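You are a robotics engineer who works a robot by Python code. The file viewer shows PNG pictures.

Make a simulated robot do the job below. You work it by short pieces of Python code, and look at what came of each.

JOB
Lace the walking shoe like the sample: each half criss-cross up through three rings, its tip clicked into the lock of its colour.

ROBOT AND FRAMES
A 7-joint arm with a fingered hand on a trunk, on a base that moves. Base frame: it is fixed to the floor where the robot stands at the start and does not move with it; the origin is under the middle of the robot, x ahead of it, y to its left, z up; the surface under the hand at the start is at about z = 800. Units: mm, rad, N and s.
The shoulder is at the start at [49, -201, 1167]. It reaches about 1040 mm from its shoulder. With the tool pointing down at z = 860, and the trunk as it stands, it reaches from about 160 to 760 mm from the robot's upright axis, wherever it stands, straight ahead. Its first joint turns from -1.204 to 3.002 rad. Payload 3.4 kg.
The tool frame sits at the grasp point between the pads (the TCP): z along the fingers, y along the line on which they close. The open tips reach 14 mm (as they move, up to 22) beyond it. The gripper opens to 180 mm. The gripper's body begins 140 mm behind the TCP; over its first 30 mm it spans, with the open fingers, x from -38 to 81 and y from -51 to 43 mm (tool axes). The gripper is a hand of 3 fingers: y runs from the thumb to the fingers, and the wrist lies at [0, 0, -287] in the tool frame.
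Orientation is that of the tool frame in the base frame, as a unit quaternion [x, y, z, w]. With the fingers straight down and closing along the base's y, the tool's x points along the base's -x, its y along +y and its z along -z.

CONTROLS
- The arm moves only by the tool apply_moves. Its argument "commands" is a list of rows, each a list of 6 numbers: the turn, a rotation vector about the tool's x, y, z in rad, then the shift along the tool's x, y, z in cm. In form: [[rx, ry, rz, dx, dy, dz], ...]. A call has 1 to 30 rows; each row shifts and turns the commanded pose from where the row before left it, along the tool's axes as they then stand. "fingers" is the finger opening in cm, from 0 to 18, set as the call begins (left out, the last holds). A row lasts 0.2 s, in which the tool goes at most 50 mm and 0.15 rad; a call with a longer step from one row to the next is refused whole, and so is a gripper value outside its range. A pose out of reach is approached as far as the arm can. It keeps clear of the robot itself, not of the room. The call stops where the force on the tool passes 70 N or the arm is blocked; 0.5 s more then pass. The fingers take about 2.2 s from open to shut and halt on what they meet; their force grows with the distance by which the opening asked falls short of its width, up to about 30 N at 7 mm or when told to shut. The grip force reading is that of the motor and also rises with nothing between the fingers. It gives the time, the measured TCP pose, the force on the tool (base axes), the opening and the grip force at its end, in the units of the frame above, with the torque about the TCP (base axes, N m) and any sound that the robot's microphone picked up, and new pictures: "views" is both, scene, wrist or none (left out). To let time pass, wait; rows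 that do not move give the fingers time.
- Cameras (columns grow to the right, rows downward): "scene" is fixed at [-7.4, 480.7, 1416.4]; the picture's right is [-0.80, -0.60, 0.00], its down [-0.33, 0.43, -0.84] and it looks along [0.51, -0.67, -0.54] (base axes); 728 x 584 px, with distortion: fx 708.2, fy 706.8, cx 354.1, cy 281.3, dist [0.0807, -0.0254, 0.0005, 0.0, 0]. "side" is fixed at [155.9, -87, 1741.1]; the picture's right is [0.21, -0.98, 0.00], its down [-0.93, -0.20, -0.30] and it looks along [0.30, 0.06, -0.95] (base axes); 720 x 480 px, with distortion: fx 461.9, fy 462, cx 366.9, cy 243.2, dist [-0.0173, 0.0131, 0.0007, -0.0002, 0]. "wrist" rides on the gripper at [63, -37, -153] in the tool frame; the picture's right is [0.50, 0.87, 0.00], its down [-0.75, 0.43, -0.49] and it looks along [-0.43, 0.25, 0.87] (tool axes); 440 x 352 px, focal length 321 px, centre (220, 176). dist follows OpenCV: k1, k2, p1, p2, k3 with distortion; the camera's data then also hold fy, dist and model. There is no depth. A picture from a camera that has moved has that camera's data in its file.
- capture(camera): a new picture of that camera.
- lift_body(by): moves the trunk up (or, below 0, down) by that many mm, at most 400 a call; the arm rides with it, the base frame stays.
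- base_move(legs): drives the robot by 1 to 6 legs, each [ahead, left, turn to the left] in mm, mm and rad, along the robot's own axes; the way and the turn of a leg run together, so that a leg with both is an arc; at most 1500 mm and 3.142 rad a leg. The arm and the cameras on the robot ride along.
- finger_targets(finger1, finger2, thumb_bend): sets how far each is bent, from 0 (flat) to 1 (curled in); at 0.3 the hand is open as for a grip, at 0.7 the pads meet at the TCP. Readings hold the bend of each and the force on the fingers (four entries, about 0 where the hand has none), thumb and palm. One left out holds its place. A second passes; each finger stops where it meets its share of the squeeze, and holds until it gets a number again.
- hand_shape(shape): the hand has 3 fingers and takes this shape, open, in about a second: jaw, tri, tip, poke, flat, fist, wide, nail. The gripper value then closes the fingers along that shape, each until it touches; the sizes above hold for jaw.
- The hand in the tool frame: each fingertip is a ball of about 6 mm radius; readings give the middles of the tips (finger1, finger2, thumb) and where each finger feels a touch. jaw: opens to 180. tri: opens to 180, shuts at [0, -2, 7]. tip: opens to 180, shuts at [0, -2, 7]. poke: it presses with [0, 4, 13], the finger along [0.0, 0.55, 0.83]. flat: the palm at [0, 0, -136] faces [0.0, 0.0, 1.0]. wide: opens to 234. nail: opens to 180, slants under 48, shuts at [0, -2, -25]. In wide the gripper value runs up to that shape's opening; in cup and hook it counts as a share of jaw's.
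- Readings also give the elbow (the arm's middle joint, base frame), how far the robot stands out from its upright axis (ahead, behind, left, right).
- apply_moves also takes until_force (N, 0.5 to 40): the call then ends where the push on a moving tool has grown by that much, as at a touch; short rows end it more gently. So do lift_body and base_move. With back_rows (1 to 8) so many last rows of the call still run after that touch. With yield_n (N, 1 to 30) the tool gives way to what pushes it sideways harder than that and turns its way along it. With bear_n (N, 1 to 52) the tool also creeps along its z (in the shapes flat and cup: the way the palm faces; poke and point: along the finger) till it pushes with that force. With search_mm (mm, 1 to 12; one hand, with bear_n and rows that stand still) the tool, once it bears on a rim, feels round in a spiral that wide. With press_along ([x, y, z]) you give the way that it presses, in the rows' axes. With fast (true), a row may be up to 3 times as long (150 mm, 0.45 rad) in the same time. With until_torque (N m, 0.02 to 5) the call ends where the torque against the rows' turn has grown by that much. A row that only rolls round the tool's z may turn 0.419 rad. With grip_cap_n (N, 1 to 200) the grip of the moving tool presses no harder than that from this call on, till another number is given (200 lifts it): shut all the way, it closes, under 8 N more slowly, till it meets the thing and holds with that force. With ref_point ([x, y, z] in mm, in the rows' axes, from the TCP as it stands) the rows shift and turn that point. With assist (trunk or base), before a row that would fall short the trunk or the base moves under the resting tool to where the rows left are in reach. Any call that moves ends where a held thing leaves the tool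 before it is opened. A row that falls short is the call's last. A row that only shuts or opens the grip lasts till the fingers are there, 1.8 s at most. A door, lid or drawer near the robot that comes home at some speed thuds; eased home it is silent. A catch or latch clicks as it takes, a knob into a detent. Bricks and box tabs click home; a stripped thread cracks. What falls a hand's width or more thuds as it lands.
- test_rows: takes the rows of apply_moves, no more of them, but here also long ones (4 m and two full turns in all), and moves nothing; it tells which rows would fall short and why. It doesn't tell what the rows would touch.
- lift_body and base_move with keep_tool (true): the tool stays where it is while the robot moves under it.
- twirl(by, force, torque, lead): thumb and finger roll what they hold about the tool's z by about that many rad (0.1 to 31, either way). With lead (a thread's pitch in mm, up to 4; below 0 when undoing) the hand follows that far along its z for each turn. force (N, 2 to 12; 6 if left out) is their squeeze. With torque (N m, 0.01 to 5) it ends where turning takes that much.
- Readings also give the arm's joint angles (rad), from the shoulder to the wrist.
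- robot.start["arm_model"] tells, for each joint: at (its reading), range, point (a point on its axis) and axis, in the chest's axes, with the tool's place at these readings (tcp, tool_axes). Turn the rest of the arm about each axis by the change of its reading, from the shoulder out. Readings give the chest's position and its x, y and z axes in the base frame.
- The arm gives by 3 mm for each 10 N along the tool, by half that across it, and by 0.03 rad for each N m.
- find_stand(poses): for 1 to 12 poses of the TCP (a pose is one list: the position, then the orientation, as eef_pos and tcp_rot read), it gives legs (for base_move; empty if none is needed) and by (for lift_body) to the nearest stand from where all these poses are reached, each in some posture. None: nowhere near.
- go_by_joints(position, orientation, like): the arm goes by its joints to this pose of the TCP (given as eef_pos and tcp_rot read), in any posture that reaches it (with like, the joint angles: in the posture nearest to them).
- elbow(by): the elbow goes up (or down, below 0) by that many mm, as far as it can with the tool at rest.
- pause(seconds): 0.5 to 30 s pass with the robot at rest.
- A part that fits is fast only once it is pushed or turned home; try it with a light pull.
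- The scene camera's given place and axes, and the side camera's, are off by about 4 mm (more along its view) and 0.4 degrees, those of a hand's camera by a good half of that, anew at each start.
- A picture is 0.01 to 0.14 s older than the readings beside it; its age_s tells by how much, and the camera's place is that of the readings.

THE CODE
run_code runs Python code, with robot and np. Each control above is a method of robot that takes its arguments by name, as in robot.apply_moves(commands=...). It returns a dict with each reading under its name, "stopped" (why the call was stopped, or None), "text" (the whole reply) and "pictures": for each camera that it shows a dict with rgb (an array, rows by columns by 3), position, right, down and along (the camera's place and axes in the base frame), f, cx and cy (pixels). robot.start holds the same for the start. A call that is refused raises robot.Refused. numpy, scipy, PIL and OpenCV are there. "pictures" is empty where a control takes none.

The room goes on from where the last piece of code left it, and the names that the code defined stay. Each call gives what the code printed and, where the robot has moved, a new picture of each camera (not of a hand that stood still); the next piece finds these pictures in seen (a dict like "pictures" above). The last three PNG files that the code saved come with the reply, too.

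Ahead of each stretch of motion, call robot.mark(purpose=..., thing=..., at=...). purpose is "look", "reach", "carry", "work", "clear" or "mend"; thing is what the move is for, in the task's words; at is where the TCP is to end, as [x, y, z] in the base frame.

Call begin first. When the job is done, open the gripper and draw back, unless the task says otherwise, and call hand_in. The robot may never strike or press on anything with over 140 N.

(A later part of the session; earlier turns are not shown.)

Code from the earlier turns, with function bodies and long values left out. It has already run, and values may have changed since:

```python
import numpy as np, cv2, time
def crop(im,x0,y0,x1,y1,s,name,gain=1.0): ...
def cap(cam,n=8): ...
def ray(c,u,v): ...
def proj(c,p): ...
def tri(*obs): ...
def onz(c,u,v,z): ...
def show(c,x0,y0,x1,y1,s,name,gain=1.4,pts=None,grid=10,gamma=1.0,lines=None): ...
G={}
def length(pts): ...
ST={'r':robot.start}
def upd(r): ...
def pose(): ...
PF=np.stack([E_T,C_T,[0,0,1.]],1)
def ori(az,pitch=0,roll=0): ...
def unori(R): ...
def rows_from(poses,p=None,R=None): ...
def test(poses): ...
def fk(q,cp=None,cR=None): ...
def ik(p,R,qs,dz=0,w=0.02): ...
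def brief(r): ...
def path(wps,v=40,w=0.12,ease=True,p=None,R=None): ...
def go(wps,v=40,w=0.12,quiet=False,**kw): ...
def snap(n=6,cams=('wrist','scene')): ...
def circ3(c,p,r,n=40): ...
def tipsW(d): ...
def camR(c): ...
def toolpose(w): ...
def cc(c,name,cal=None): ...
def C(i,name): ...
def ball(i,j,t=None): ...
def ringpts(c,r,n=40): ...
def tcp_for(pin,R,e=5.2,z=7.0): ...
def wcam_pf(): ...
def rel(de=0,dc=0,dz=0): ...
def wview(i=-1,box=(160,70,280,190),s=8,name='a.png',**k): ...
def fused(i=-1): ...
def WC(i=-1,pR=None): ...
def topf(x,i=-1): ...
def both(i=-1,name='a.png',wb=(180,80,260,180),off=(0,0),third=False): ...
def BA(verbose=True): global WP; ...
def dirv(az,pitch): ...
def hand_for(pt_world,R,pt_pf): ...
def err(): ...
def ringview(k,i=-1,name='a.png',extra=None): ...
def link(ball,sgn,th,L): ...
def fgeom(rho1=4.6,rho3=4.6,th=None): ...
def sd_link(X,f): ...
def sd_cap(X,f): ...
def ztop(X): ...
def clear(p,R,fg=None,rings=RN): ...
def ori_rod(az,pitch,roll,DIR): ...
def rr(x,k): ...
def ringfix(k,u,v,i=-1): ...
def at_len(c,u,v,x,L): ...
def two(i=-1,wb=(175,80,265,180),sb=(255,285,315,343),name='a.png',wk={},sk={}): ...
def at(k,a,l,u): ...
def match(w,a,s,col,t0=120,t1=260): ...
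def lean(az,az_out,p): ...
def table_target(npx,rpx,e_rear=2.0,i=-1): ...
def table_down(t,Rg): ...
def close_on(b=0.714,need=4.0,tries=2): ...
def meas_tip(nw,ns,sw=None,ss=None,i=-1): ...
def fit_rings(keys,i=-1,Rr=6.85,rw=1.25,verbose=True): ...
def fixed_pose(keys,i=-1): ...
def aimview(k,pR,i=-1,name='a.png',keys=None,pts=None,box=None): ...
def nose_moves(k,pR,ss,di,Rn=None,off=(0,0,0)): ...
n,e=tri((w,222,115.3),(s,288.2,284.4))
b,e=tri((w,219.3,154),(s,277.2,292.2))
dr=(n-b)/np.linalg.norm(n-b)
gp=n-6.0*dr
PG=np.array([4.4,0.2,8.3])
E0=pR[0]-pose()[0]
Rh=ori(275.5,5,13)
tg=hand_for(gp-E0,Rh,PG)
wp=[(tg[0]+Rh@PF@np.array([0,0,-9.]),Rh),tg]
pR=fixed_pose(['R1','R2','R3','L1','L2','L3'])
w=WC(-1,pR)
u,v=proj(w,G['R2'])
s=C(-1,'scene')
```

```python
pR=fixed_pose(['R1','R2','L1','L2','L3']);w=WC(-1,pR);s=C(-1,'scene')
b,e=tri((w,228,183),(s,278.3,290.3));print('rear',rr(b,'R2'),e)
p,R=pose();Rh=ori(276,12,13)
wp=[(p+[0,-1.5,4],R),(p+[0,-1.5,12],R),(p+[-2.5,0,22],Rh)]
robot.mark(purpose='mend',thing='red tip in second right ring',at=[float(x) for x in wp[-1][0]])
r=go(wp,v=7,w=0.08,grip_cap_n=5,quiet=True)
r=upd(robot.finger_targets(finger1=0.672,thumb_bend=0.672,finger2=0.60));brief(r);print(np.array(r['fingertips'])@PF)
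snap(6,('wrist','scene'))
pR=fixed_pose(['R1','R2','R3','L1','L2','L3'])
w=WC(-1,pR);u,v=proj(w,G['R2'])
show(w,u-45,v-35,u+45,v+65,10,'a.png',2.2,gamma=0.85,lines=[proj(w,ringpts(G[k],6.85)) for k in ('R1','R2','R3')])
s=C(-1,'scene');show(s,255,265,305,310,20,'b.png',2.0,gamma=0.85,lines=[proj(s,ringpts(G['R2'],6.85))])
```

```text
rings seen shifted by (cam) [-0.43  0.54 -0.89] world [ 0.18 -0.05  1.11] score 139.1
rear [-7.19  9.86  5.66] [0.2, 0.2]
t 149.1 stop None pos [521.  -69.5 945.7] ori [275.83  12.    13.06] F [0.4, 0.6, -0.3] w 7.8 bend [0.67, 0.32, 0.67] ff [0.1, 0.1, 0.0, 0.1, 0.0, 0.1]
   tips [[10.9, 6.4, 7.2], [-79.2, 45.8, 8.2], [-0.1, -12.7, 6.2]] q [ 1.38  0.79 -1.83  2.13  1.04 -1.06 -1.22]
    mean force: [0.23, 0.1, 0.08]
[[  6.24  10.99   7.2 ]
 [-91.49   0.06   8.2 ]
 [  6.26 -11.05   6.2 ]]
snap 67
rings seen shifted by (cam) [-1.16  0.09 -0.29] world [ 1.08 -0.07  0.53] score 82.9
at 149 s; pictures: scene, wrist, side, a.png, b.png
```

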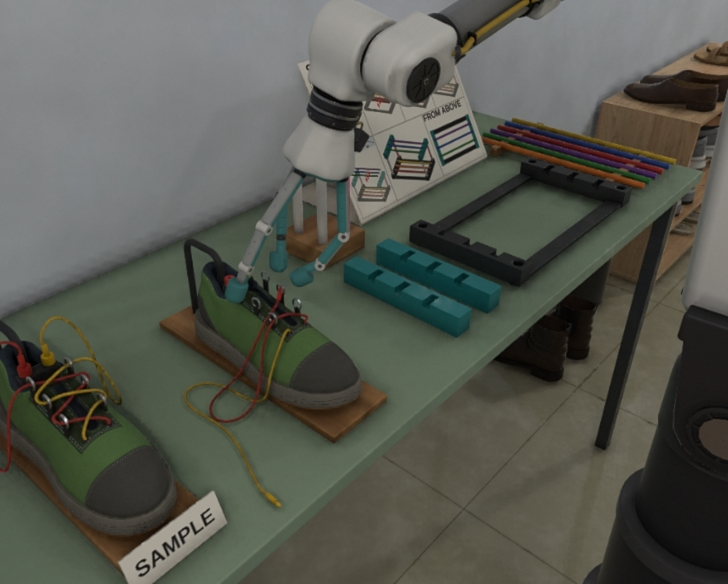

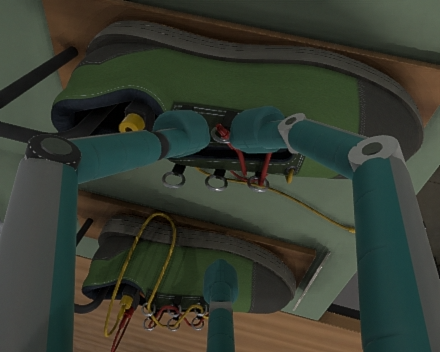

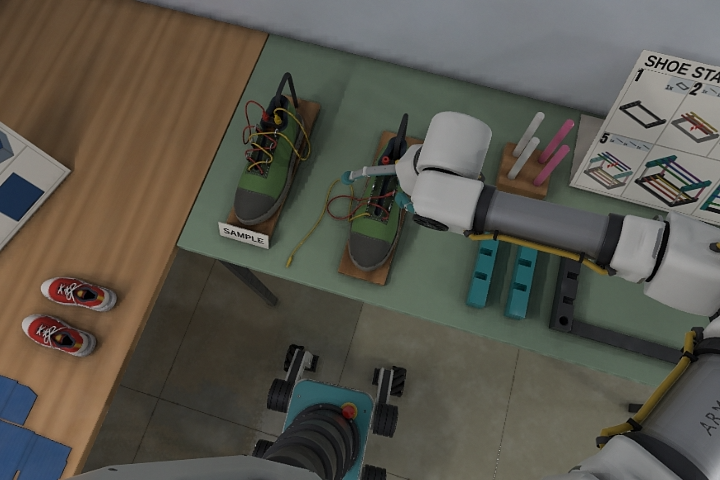

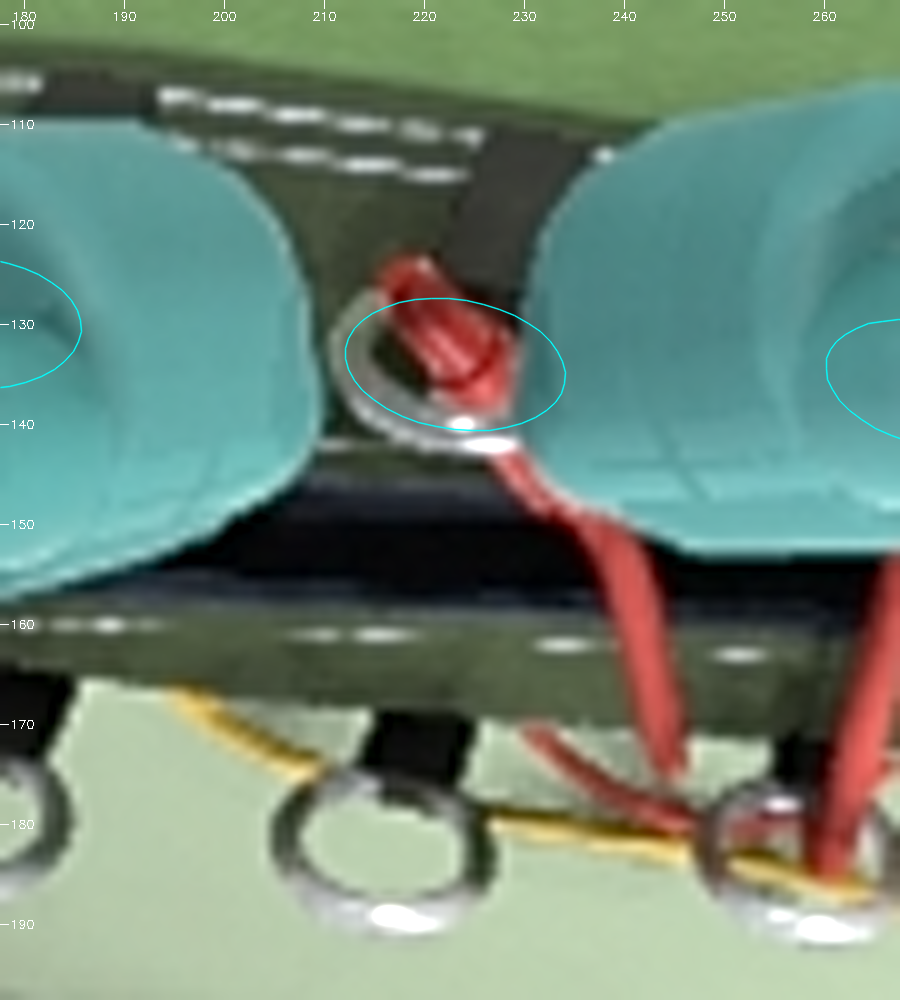

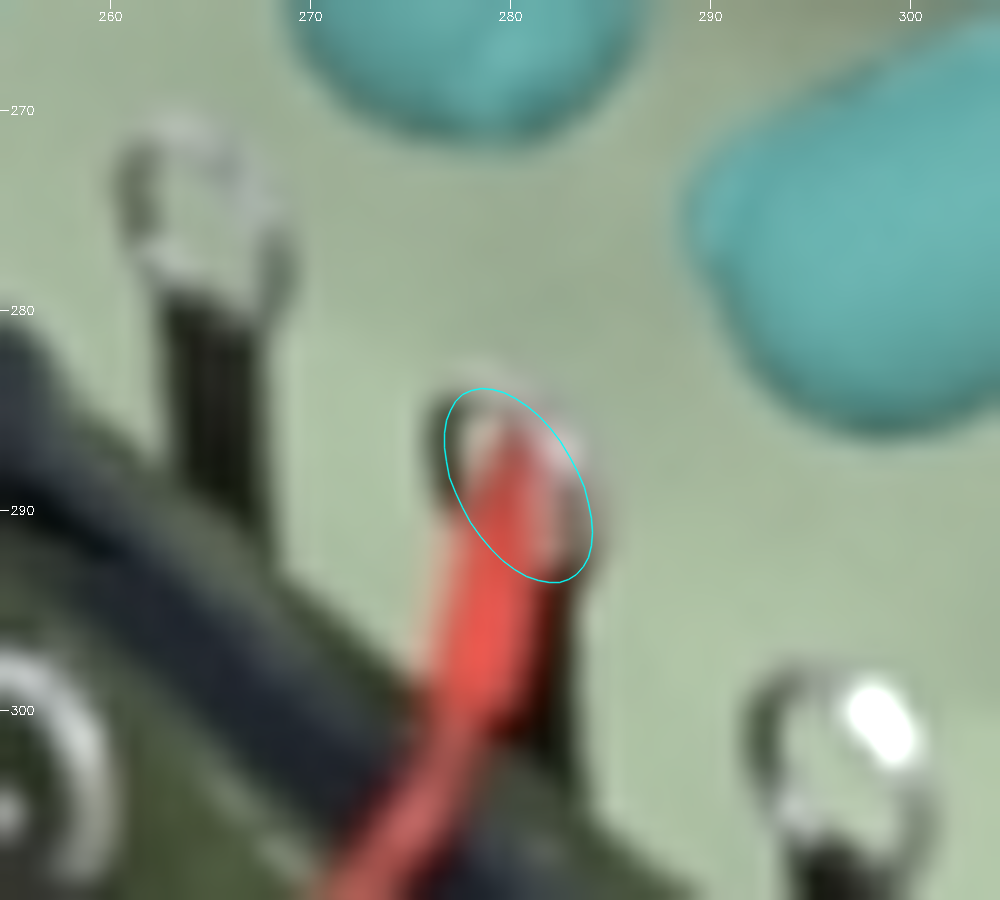

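```python
n,e=tri((w,217.6,123.8),(s,280.6,285.3));print('nose',rr(n,'R2'),e)
for uv in ((228,141),(229,143),(230,145)):
    b,e=tri((w,*uv),(s,278.2,300.3));print('rear',rr(b,'R2'),e,np.linalg.norm(n-b))
for uv in ((232,148),(236,150),(240,155),(242,165),(244,173)):
    x,sc_,q=match(w,uv,s,'r',150,230);print(uv,rr(x,'R2'),round(sc_),q)
show(s,235,265,315,345,12,'a.png',2.0,gamma=0.85)
d=cap('side',6);d=cc(d,'side');u,v=proj(d,G['R2']);show(d,u-35,v-25,u+25,v+25,16,'b.png',1.8,pts=proj(d,G['R2']))
```

```text
nose [ 4.82 -5.81  0.07] [0.7, 0.7]
rear [-4.13 10.5  -9.76] [1.7, 1.7] 21.04280612014339
rear [-5.08 11.31 -8.93] [1.6, 1.6] 21.72536631942381
rear [-6.02 12.12 -8.09] [1.6, 1.6] 22.48601373556109
(232, 148) [-7.04  9.22 -0.07] 73 [278.95 293.87]
(236, 150) [-9.64 11.83 -2.36] 76 [278.96 296.98]
(240, 155) [-12.89  14.22  -1.3 ] 67 [279.31 298.04]
(242, 165) [-15.73  17.13   4.55] 77 [278.95 296.02]
(244, 173) [-18.22  19.04   9.45] 74 [279.   294.14]
at 149 s; pictures: a.png, b.png
```

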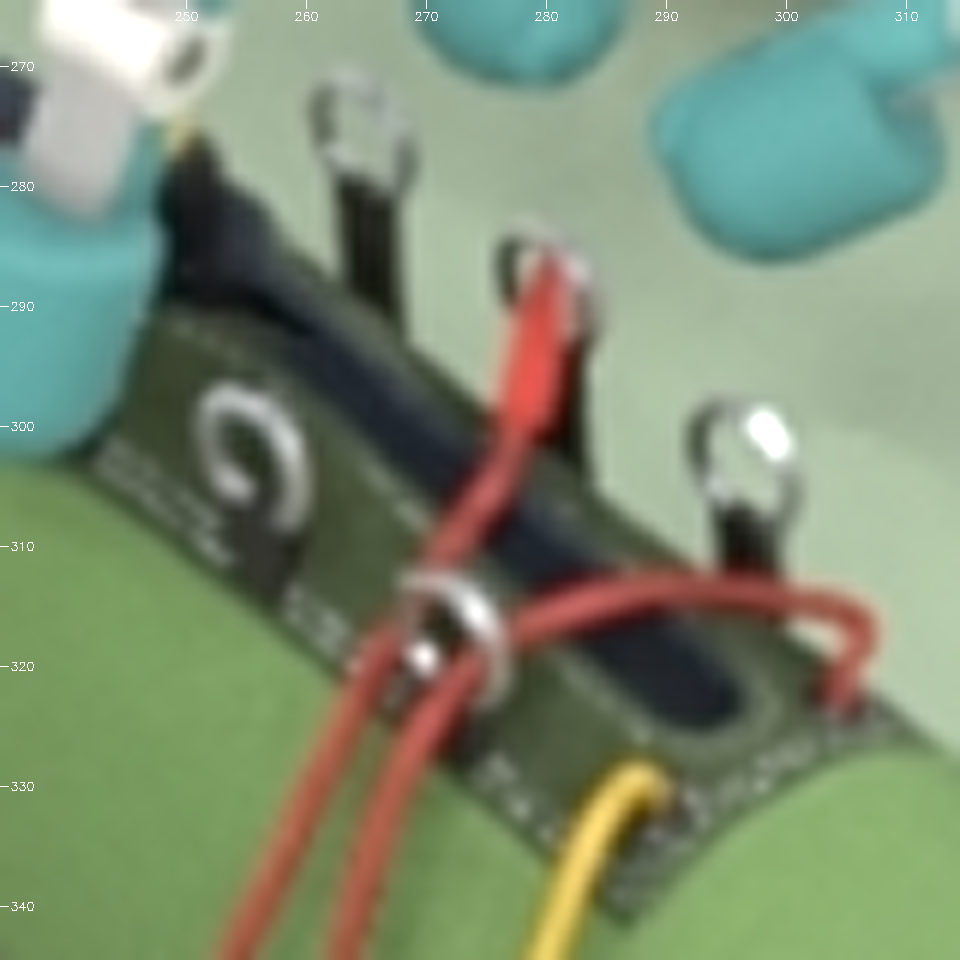

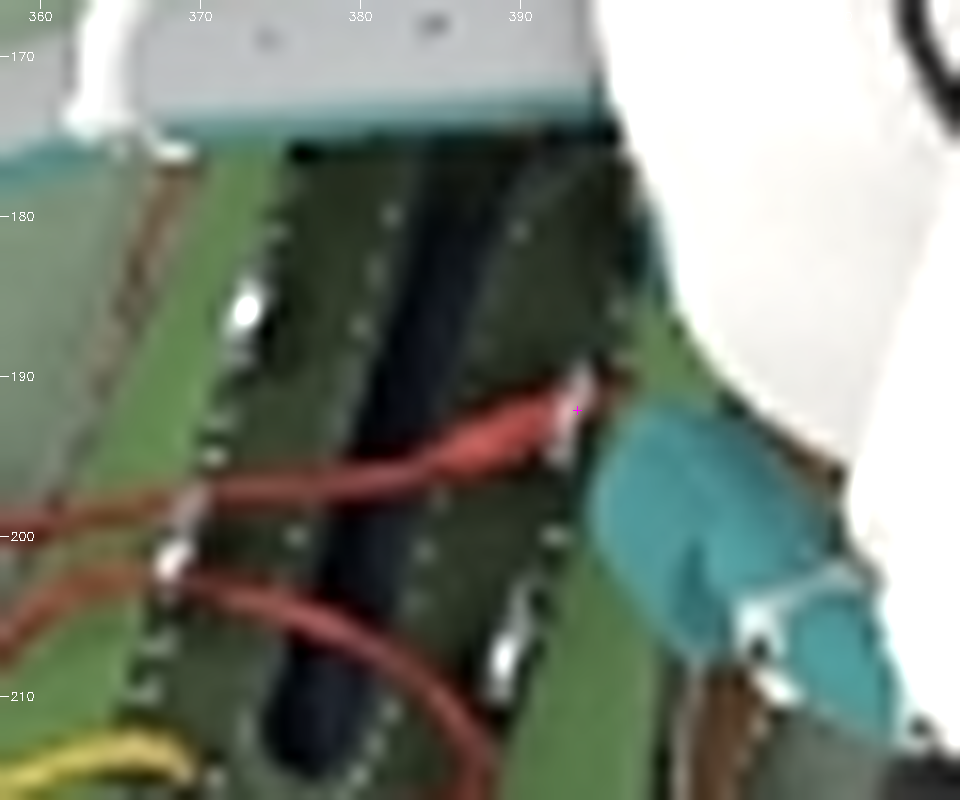

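```python
n,e=tri((w,217.6,123.6),(d,396.5,190.3),(s,280.8,284.6));print('nose',rr(n,'R2'),e)
b,e=tri((d,385.2,195.2),(s,278.2,300.3));print('rear',rr(b,'R2'),e,np.linalg.norm(n-b),proj(w,b),'shoe z under rear',ztop(b[None])-G['R2'][2])
def fg3(r1,r3,r2=None):
    out=fgeom(r1,r3)
    if r2 is not None:
        t=np.radians(45-0.40*(r2-4.6));rad=np.array([-1.,0,0])
        out.append((rad*r2+[0,0,7.0],rad*np.sin(t)-np.array([0,0,np.cos(t)]),rad*np.cos(t)+np.array([0,0,np.sin(t)])))
    return out
def nails(p,R,r1,r3,r2=None):
    "height of the nail corners over the shoe"
    M=R@PF;o=[]
    for f in fg3(r1,r3,r2):
        rad=np.array([f[0][0],f[0][1],0]);rad/=np.linalg.norm(rad);t=np.array([-rad[1],rad[0],0])
        X=np.array([p+M@(f[0]+[0,0,8.2]+k*4.5*t) for k in (-1,1)]);o.append(np.round(X[:,2]-ztop(X),1))
    return o
for az in (280,290,298):
    for pit in (-5,5):
        for ro in (10,18,25):
            p_,R_=hand_for(b,ori(az,pit,ro),[2,0.2,12.4])
            print(az,pit,ro,[{k:v[0] for k,v in clear(p_,R_,fg=fg3(x,x,27),rings=['R1','R2','R3','L1','L2']).items()} for x in (12.5,4.5)],nails(p_,R_,12.5,12.5,27))
```

```text
nose [ 4.75 -5.54  0.83] [1.3, 1.1, 0.7]
rear [-8.95 13.91 -6.29] [0.9, 0.9] 24.83360636988195 [235.6  148.71] shoe z under rear [-12.24]
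280 -5 10 [{'R1': 0.2, 'R2': 4.5, 'R3': 9.9, 'L1': -0.4, 'L2': 2.6, 'top': 4.6}, {'R1': 5.5, 'R2': 5.9, 'R3': 14.1, 'L1': -0.4, 'L2': 2.6, 'top': 4.5}] [array([8.1, 5.5]), array([2.1, 4.7]), array([8.3, 9.1])]
280 -5 18 [{'R1': -2.2, 'R2': 4.3, 'R3': 13.1, 'L1': -1.1, 'L2': 3.3, 'top': 6.0}, {'R1': 3.0, 'R2': 5.8, 'R3': 17.6, 'L1': -1.1, 'L2': 3.3, 'top': 5.0}] [array([6.9, 3.7]), array([4. , 5.9]), array([7.7, 9.8])]
280 -5 25 [{'R1': -4.4, 'R2': 4.1, 'R3': 15.8, 'L1': -1.8, 'L2': 4.0, 'top': 4.8}, {'R1': 0.6, 'R2': 5.7, 'R3': 20.5, 'L1': -1.8, 'L2': 4.0, 'top': 4.5}] [array([5.8, 2. ]), array([5.6, 7. ]), array([ 7.2, 10.5])]
280 5 10 [{'R1': -1.2, 'R2': 2.1, 'R3': 6.0, 'L1': 2.6, 'L2': 2.1, 'top': 4.2}, {'R1': 4.0, 'R2': 3.1, 'R3': 10.2, 'L1': 2.6, 'L2': 2.1, 'top': 4.5}] [array([6.4, 5.3]), array([2. , 3.2]), array([13.8, 14.4])]
280 5 18 [{'R1': -3.7, 'R2': 1.6, 'R3': 9.8, 'L1': 2.0, 'L2': 2.8, 'top': 5.5}, {'R1': 1.4, 'R2': 2.8, 'R3': 14.2, 'L1': 2.0, 'L2': 2.8, 'top': 5.0}] [array([5.1, 3.3]), array([3.9, 4.5]), array([13.2, 15. ])]
280 5 25 [{'R1': -6.0, 'R2': 1.3, 'R3': 12.9, 'L1': 1.4, 'L2': 3.4, 'top': 4.2}, {'R1': -1.0, 'R2': 2.7, 'R3': 17.5, 'L1': 1.4, 'L2': 3.4, 'top': 4.6}] [array([3.9, 1.7]), array([5.6, 5.7]), array([12.9, 15.6])]
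290 -5 10 [{'R1': 0.0, 'R2': 5.0, 'R3': 12.0, 'L1': -4.1, 'L2': 7.4, 'top': 4.4}, {'R1': 5.1, 'R2': 5.7, 'R3': 15.6, 'L1': -4.1, 'L2': 7.4, 'top': 4.4}] [array([8.1, 6. ]), array([2. , 3.8]), array([8.1, 9.9])]
290 -5 18 [{'R1': -2.4, 'R2': 5.4, 'R3': 14.2, 'L1': -4.7, 'L2': 8.1, 'top': 5.9}, {'R1': 2.5, 'R2': 5.9, 'R3': 18.3, 'L1': -4.7, 'L2': 8.1, 'top': 5.1}] [array([6.8, 4.1]), array([3.9, 5. ]), array([ 7.6, 10.6])]
290 -5 25 [{'R1': -4.5, 'R2': 5.8, 'R3': 16.3, 'L1': -5.1, 'L2': 8.7, 'top': 5.0}, {'R1': -0.1, 'R2': 6.0, 'R3': 20.6, 'L1': -5.1, 'L2': 8.7, 'top': 4.6}] [array([5.6, 2.4]), array([5.6, 6.2]), array([ 7.2, 11.4])]
290 5 10 [{'R1': -0.8, 'R2': 4.6, 'R3': 7.2, 'L1': -0.2, 'L2': 6.9, 'top': 3.7}, {'R1': 4.2, 'R2': 4.3, 'R3': 10.8, 'L1': -0.2, 'L2': 6.9, 'top': 4.5}] [array([6.4, 5.8]), array([1.9, 2.4]), array([13.6, 15.2])]
290 5 18 [{'R1': -3.2, 'R2': 3.9, 'R3': 9.9, 'L1': -0.5, 'L2': 7.6, 'top': 5.2}, {'R1': 1.5, 'R2': 4.2, 'R3': 13.9, 'L1': -0.5, 'L2': 7.6, 'top': 5.1}] [array([5. , 3.8]), array([3.8, 3.6]), array([13.1, 15.9])]
290 5 25 [{'R1': -5.3, 'R2': 3.2, 'R3': 12.4, 'L1': -0.9, 'L2': 8.2, 'top': 4.3}, {'R1': -0.9, 'R2': 3.6, 'R3': 16.7, 'L1': -0.9, 'L2': 8.2, 'top': 4.6}] [array([3.8, 2.1]), array([5.5, 4.8]), array([12.8, 16.5])]
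298 -5 10 [{'R1': 0.6, 'R2': 3.4, 'R3': 14.1, 'L1': -4.6, 'L2': 11.2, 'top': 4.2}, {'R1': 5.2, 'R2': 4.5, 'R3': 17.2, 'L1': -4.6, 'L2': 11.2, 'top': 4.5}] [array([7.9, 6.4]), array([2.1, 3.2]), array([ 7.8, 10.1])]
298 -5 18 [{'R1': -1.4, 'R2': 3.8, 'R3': 15.6, 'L1': -4.5, 'L2': 11.9, 'top': 5.7}, {'R1': 2.7, 'R2': 4.6, 'R3': 19.1, 'L1': -4.5, 'L2': 11.9, 'top': 5.1}] [array([6.5, 4.4]), array([4. , 4.5]), array([ 7.3, 10.9])]
298 -5 25 [{'R1': -3.1, 'R2': 4.1, 'R3': 17.1, 'L1': -4.3, 'L2': 12.5, 'top': 5.2}, {'R1': 0.4, 'R2': 4.8, 'R3': 20.9, 'L1': -4.3, 'L2': 12.5, 'top': 4.6}] [array([5.4, 2.7]), array([5.7, 5.6]), array([ 6.9, 11.6])]
298 5 10 [{'R1': 0.2, 'R2': 3.0, 'R3': 9.3, 'L1': -0.7, 'L2': 10.7, 'top': 3.5}, {'R1': 4.8, 'R2': 3.0, 'R3': 12.1, 'L1': -0.7, 'L2': 10.7, 'top': 4.4}] [array([6.2, 6.2]), array([2. , 1.8]), array([13.2, 15.4])]
298 5 18 [{'R1': -1.8, 'R2': 3.7, 'R3': 10.9, 'L1': -0.7, 'L2': 11.4, 'top': 5.0}, {'R1': 2.3, 'R2': 3.4, 'R3': 14.3, 'L1': -0.7, 'L2': 11.4, 'top': 5.1}] [array([4.8, 4.1]), array([3.9, 3. ]), array([12.8, 16.1])]
298 5 25 [{'R1': -3.4, 'R2': 4.3, 'R3': 12.7, 'L1': -0.7, 'L2': 12.0, 'top': 4.5}, {'R1': 0.0, 'R2': 3.9, 'R3': 16.5, 'L1': -0.7, 'L2': 12.0, 'top': 4.6}] [array([3.6, 2.4]), array([5.6, 4.2]), array([12.4, 16.7])]
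at 149 s; pictures: none, as the robot has not moved
```

```python
E0=pR[0]-pose()[0];BC=np.array([2.2,0.3,6.8]);Rp=ori(296,0,13)
n0,b0=n.copy(),b.copy()
tg=hand_for(at('R2',-13.2,20.5,9)-E0,Rp,BC)
robot.mark(purpose='mend',thing='red tip in second right ring',at=[float(x) for x in tg[0]])
r=upd(robot.finger_targets(finger1=0.712,thumb_bend=0.712,finger2=0.30));brief(r)
wp=[hand_for(at('R2',-10,13,21)-E0,ori(290,4,13),BC),hand_for(at('R2',-13,20,15)-E0,Rp,BC),tg]
r=go(wp,v=12,w=0.1,grip_cap_n=12)
snap(6,('wrist','scene'))
pR=fixed_pose(['R1','R2','R3'])
w=WC(-1,pR);u,v=proj(w,G['R2'])
show(w,u-65,v-35,u+75,v+85,8,'a.png',2.2,gamma=0.85,lines=[proj(w,ringpts(G[k],6.85)) for k in ('R1','R2','R3')],pts=proj(w,np.array([n0,b0])))
s=C(-1,'scene');show(s,255,270,305,320,18,'b.png',2.0,gamma=0.85,lines=[proj(s,ringpts(G['R2'],6.85))])
print(rr(pR[0]+pR[1]@PF@BC,'R2'))
```

```text
t 150.1 stop None pos [521.  -69.5 945.7] ori [275.83  12.    13.06] F [-0.7, -0.2, -0.1] w 0.0 bend [0.7, 0.3, 0.7] ff [0.0, 0.0, 0.0, 0.0, 0.0, 0.0]
   tips [[5.3, 3.9, 6.0], [-82.9, 48.1, 7.1], [-0.6, -6.1, 7.3]] q [ 1.38  0.79 -1.83  2.13  1.04 -1.06 -1.22]
    mean force: [0.02, 0.2, 0.15]
t 151.8 stop None pos [510.9 -38.7 930.3] ori [296.33  -0.04  12.96] F [-0.5, 0.3, -0.5] w 0.0 bend [0.7, 0.3, 0.7] ff [0.0, 0.0, 0.1, 0.0, 0.0, 0.0]
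   tips [[5.3, 3.9, 6.0], [-82.9, 48.1, 7.1], [-0.6, -6.1, 7.3]] q [ 1.42  0.62 -1.92  2.1   1.01 -1.17 -1.45]
    joints allow a turn about the tool's z of: [5.934, -1.745]
snap 68
rings seen shifted by (cam) [-0.11 -0.73  1.22] world [ 0.4   0.16 -1.36] score 96.7
[-12.79  20.6    9.11]
at 152 s; pictures: scene, wrist, side, a.png, b.png
```

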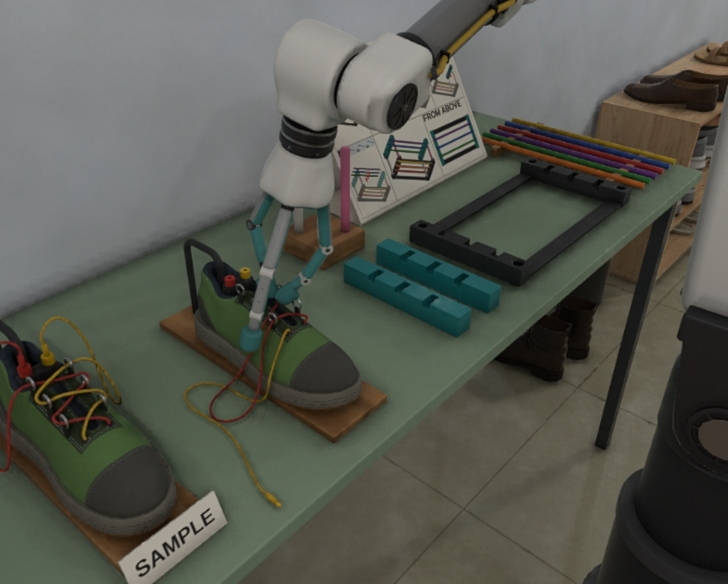

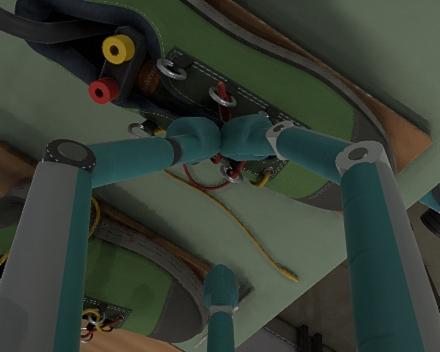

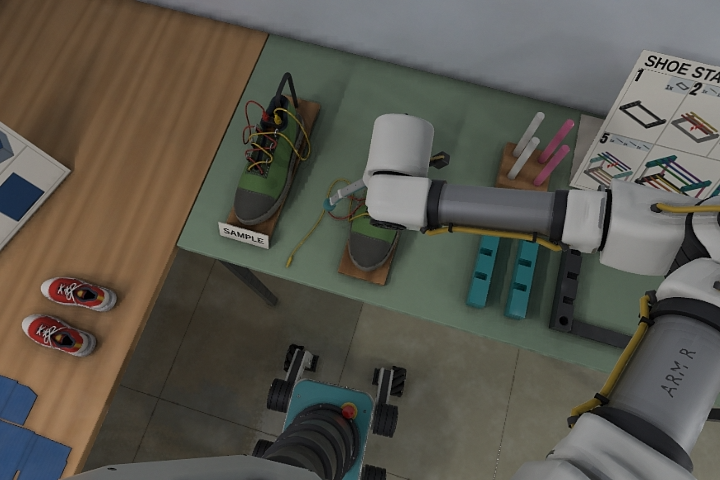

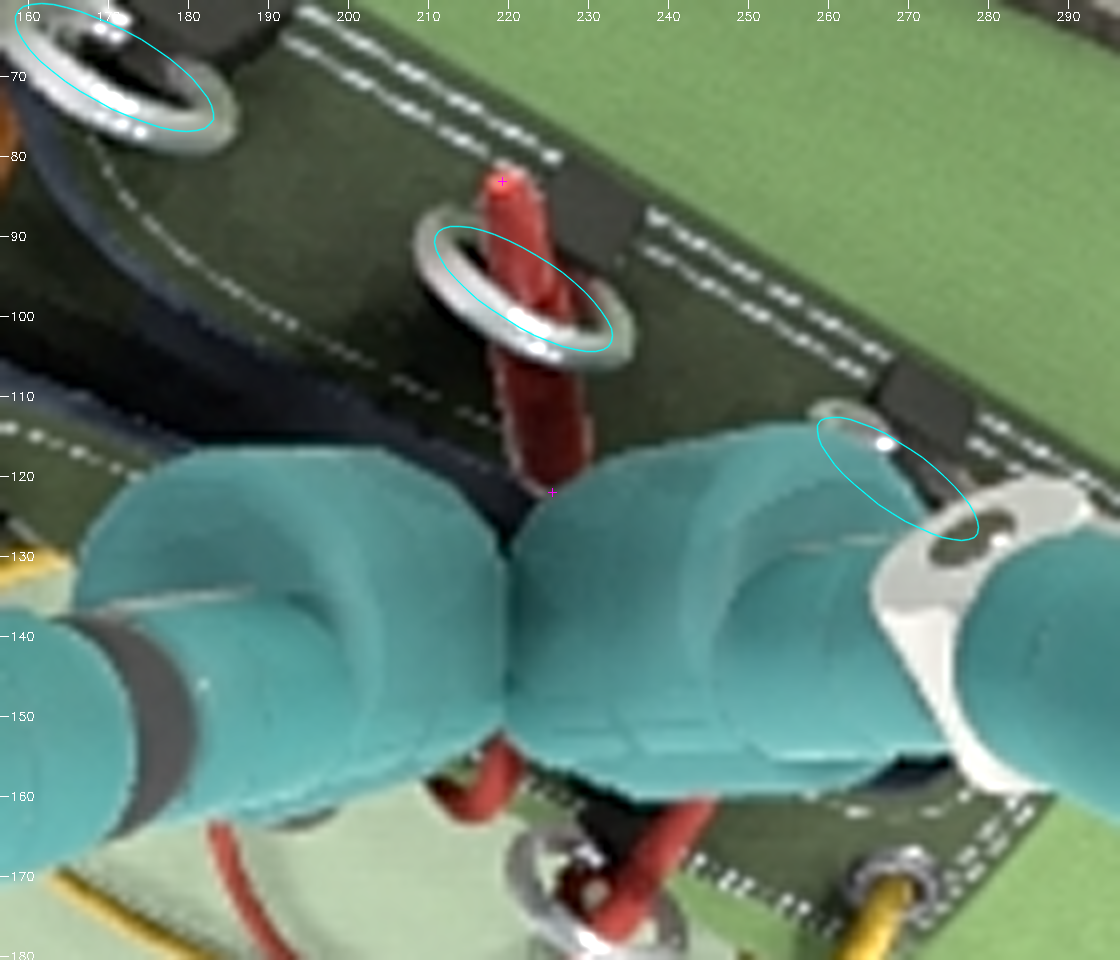

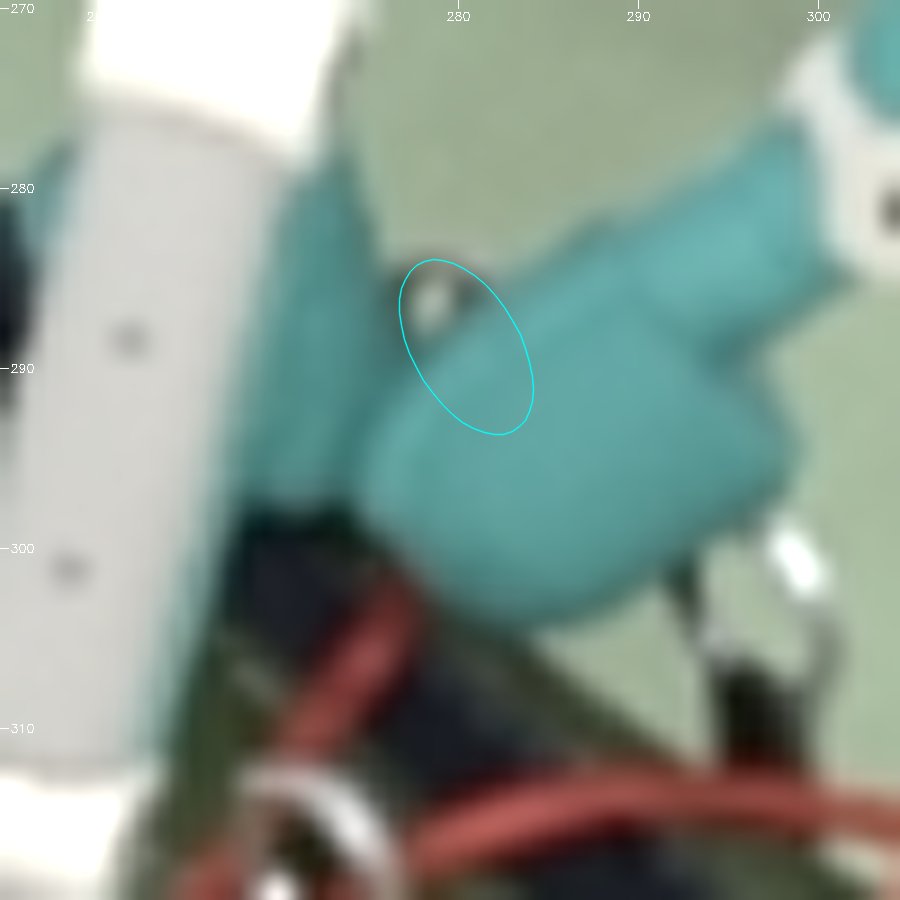

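```python
E0=pR[0]-pose()[0]
W=[((-13.4,20.5,3),296),((-13.4,20.5,-0.8),296),((-12.5,19.2,-1.8),296),((-10.8,17.2,-1.6),295),((-9.0,15.4,-1.0),293),((-7.2,13.8,-0.3),290),((-5.7,12.4,0.4),287),((-4.5,11.0,1.0),284)]
wp=[hand_for(at('R2',*o)-E0,ori(a_,-1,13),BC) for o,a_ in W]
for p_,R_ in wp: print({k:v[0] for k,v in clear(p_+E0,R_,fg=fgeom(5,5),rings=['R1','R2','R3']).items()},nails(p_+E0,R_,5,5))
robot.mark(purpose='mend',thing='red tip in second right ring',at=[float(x) for x in wp[-1][0]])
r=upd(robot.apply_moves(commands=rows_from(wp),until_force=2.5));brief(r)
snap(6,('wrist','scene'))
pR=fixed_pose(['R1','R2','R3']);w=WC(-1,pR);u,v=proj(w,G['R2'])
show(w,u-75,v-40,u+75,v+60,8,'a.png',2.2,gamma=0.85,lines=[proj(w,ringpts(G[k],6.85)) for k in ('R1','R2','R3')])
print(rr(pR[0]+pR[1]@PF@BC,'R2'))
```

```text
{'R1': 8.7, 'R2': 12.1, 'R3': 23.9, 'top': 8.9} [array([7.1, 7.8]), array([8.5, 6.9])]
{'R1': 5.5, 'R2': 11.4, 'R3': 22.2, 'top': 5.3} [array([3.3, 4. ]), array([4.7, 3.1])]
{'R1': 4.3, 'R2': 9.8, 'R3': 20.3, 'top': 4.0} [array([2.3, 2.8]), array([3.2, 2. ])]
{'R1': 4.1, 'R2': 7.4, 'R3': 17.8, 'top': 3.8} [array([2.4, 2.6]), array([2.6, 2. ])]
{'R1': 4.7, 'R2': 5.3, 'R3': 15.5, 'top': 4.1} [array([3.1, 2.9]), array([2.5, 2.5])]
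{'R1': 5.6, 'R2': 3.5, 'R3': 13.2, 'top': 4.4} [array([3.9, 3.3]), array([2.5, 3.3])]
{'R1': 6.5, 'R2': 2.0, 'R3': 11.3, 'top': 5.0} [array([4.8, 3.8]), array([2.9, 4.1])]
{'R1': 7.2, 'R2': 0.8, 'R3': 9.8, 'top': 5.6} [array([5.7, 4.3]), array([3.4, 5.1])]
t 154.0 stop None pos [517.5 -48.2 921.9] ori [283.78  -0.84  12.97] F [0.8, -0.8, -0.3] w 0.0 bend [0.71, 0.3, 0.71] ff [0.0, 0.0, 0.0, 0.0, 0.0, 0.0]
   tips [[3.4, 3.5, 5.8], [-82.9, 48.1, 7.1], [0.6, -5.1, 6.3]] q [ 1.39  0.6  -1.91  2.06  0.98 -1.23 -1.24]
    joints allow a turn about the tool's z of: [5.76, -2.094]
snap 69
rings seen shifted by (cam) [ 0.67 -0.24 -0.43] world [-0.59 -0.58  0.11] score 55.6
[-4.22 11.37 -0.3 ]
at 154 s; pictures: scene, wrist, side, a.png
```

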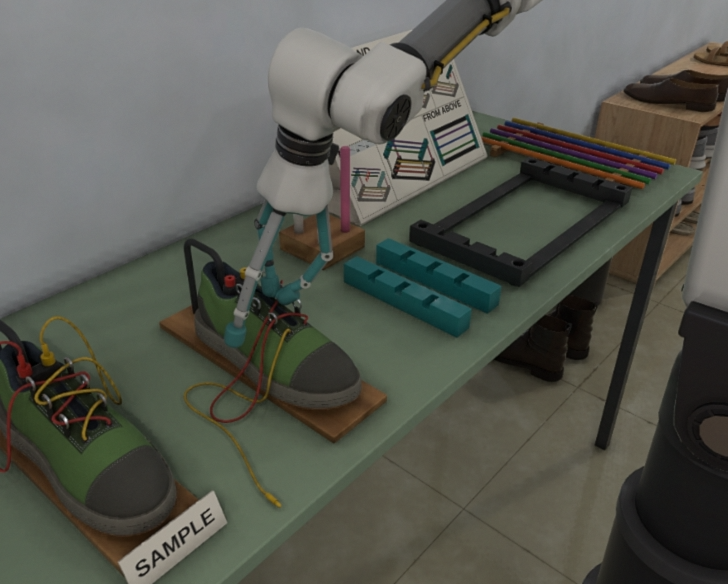

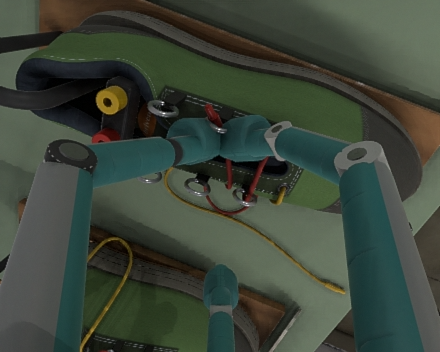

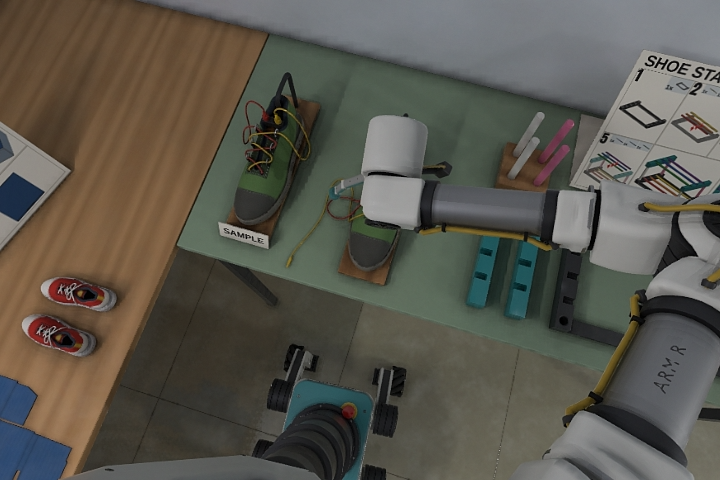

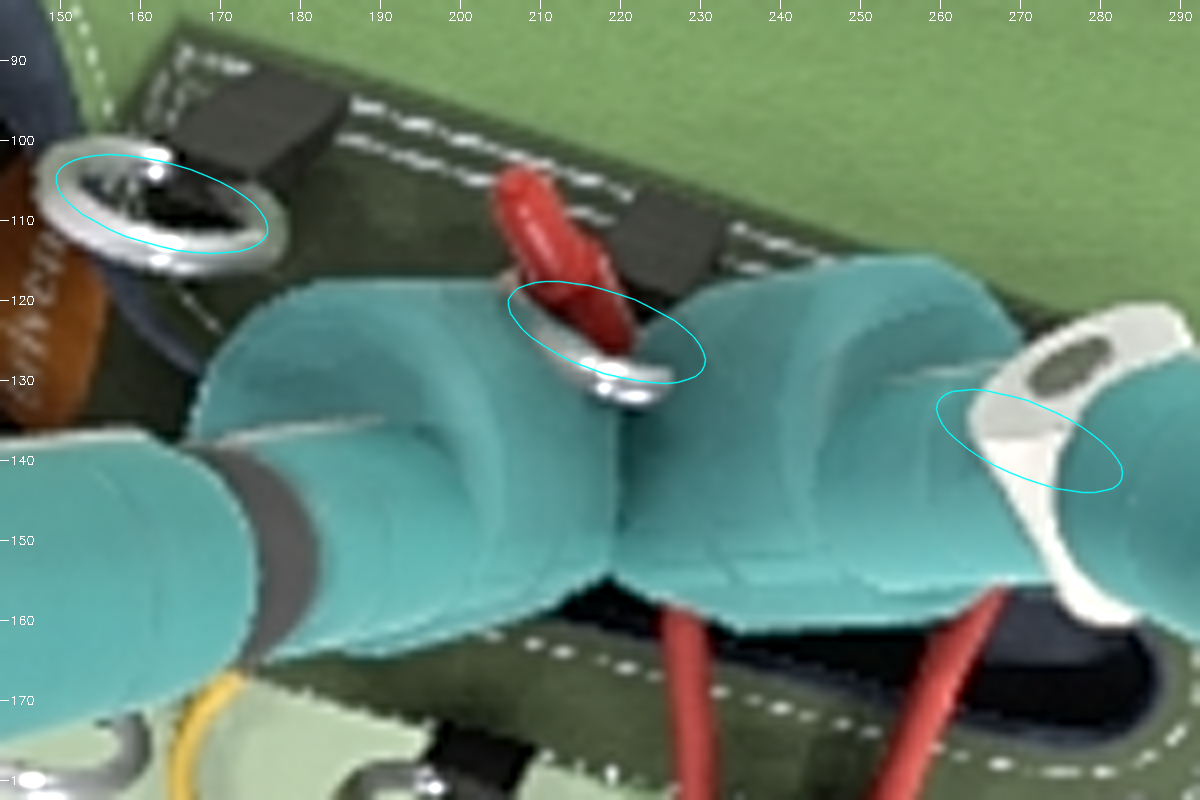

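```python
E0=pR[0]-pose()[0]
wp=[hand_for(at('R2',-4.5,12.5,6)-E0,ori(284,-1,13),BC),hand_for(at('R2',-4,11,19)-E0,ori(286,3,13),BC),hand_for(at('R2',0,0,24)-E0,ori(292,10,13),BC)]
robot.mark(purpose='mend',thing='red tip in second right ring',at=[float(x) for x in wp[-1][0]])
r=go(wp,v=9,w=0.1,quiet=True)
r=upd(robot.finger_targets(finger1=0.665,thumb_bend=0.665));brief(r)
snap(6,('wrist','scene','side'))
pR=fixed_pose(['R1','R2','R3','L1','L2','L3']);w=WC(-1,pR);u,v=proj(w,G['R2'])
show(w,u-45,v-35,u+45,v+65,10,'a.png',2.2,gamma=0.85,lines=[proj(w,ringpts(G[k],6.85)) for k in ('R1','R2','R3')])
s=C(-1,'scene');show(s,255,265,305,320,18,'b.png',2.0,gamma=0.85,lines=[proj(s,ringpts(G['R2'],6.85))])
d=C(-1,'side');u,v=proj(d,G['R2']);show(d,u-35,v-25,u+25,v+25,16,'c.png',1.8,pts=proj(d,G['R2']))
```

```text
t 156.5 stop None pos [523.  -61.5 946.5] ori [291.88  10.    13.02] F [0.0, -0.6, 0.1] w 11.5 bend [0.66, 0.3, 0.66] ff [0.0, 0.0, 0.0, 0.1, 0.0, 0.0]
   tips [[12.5, 8.0, 6.5], [-82.9, 48.1, 7.1], [0.2, -15.0, 6.4]] q [ 1.42  0.76 -1.84  2.08  1.16 -1.04 -1.56]
    mean force: [0.21, 0.45, -0.03]
snap 70
rings seen shifted by (cam) [-0.9  -0.01  0.56] world [ 0.8   0.66 -0.22] score 77.9
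at 157 s; pictures: scene, wrist, side, a.png, b.png, c.png
```

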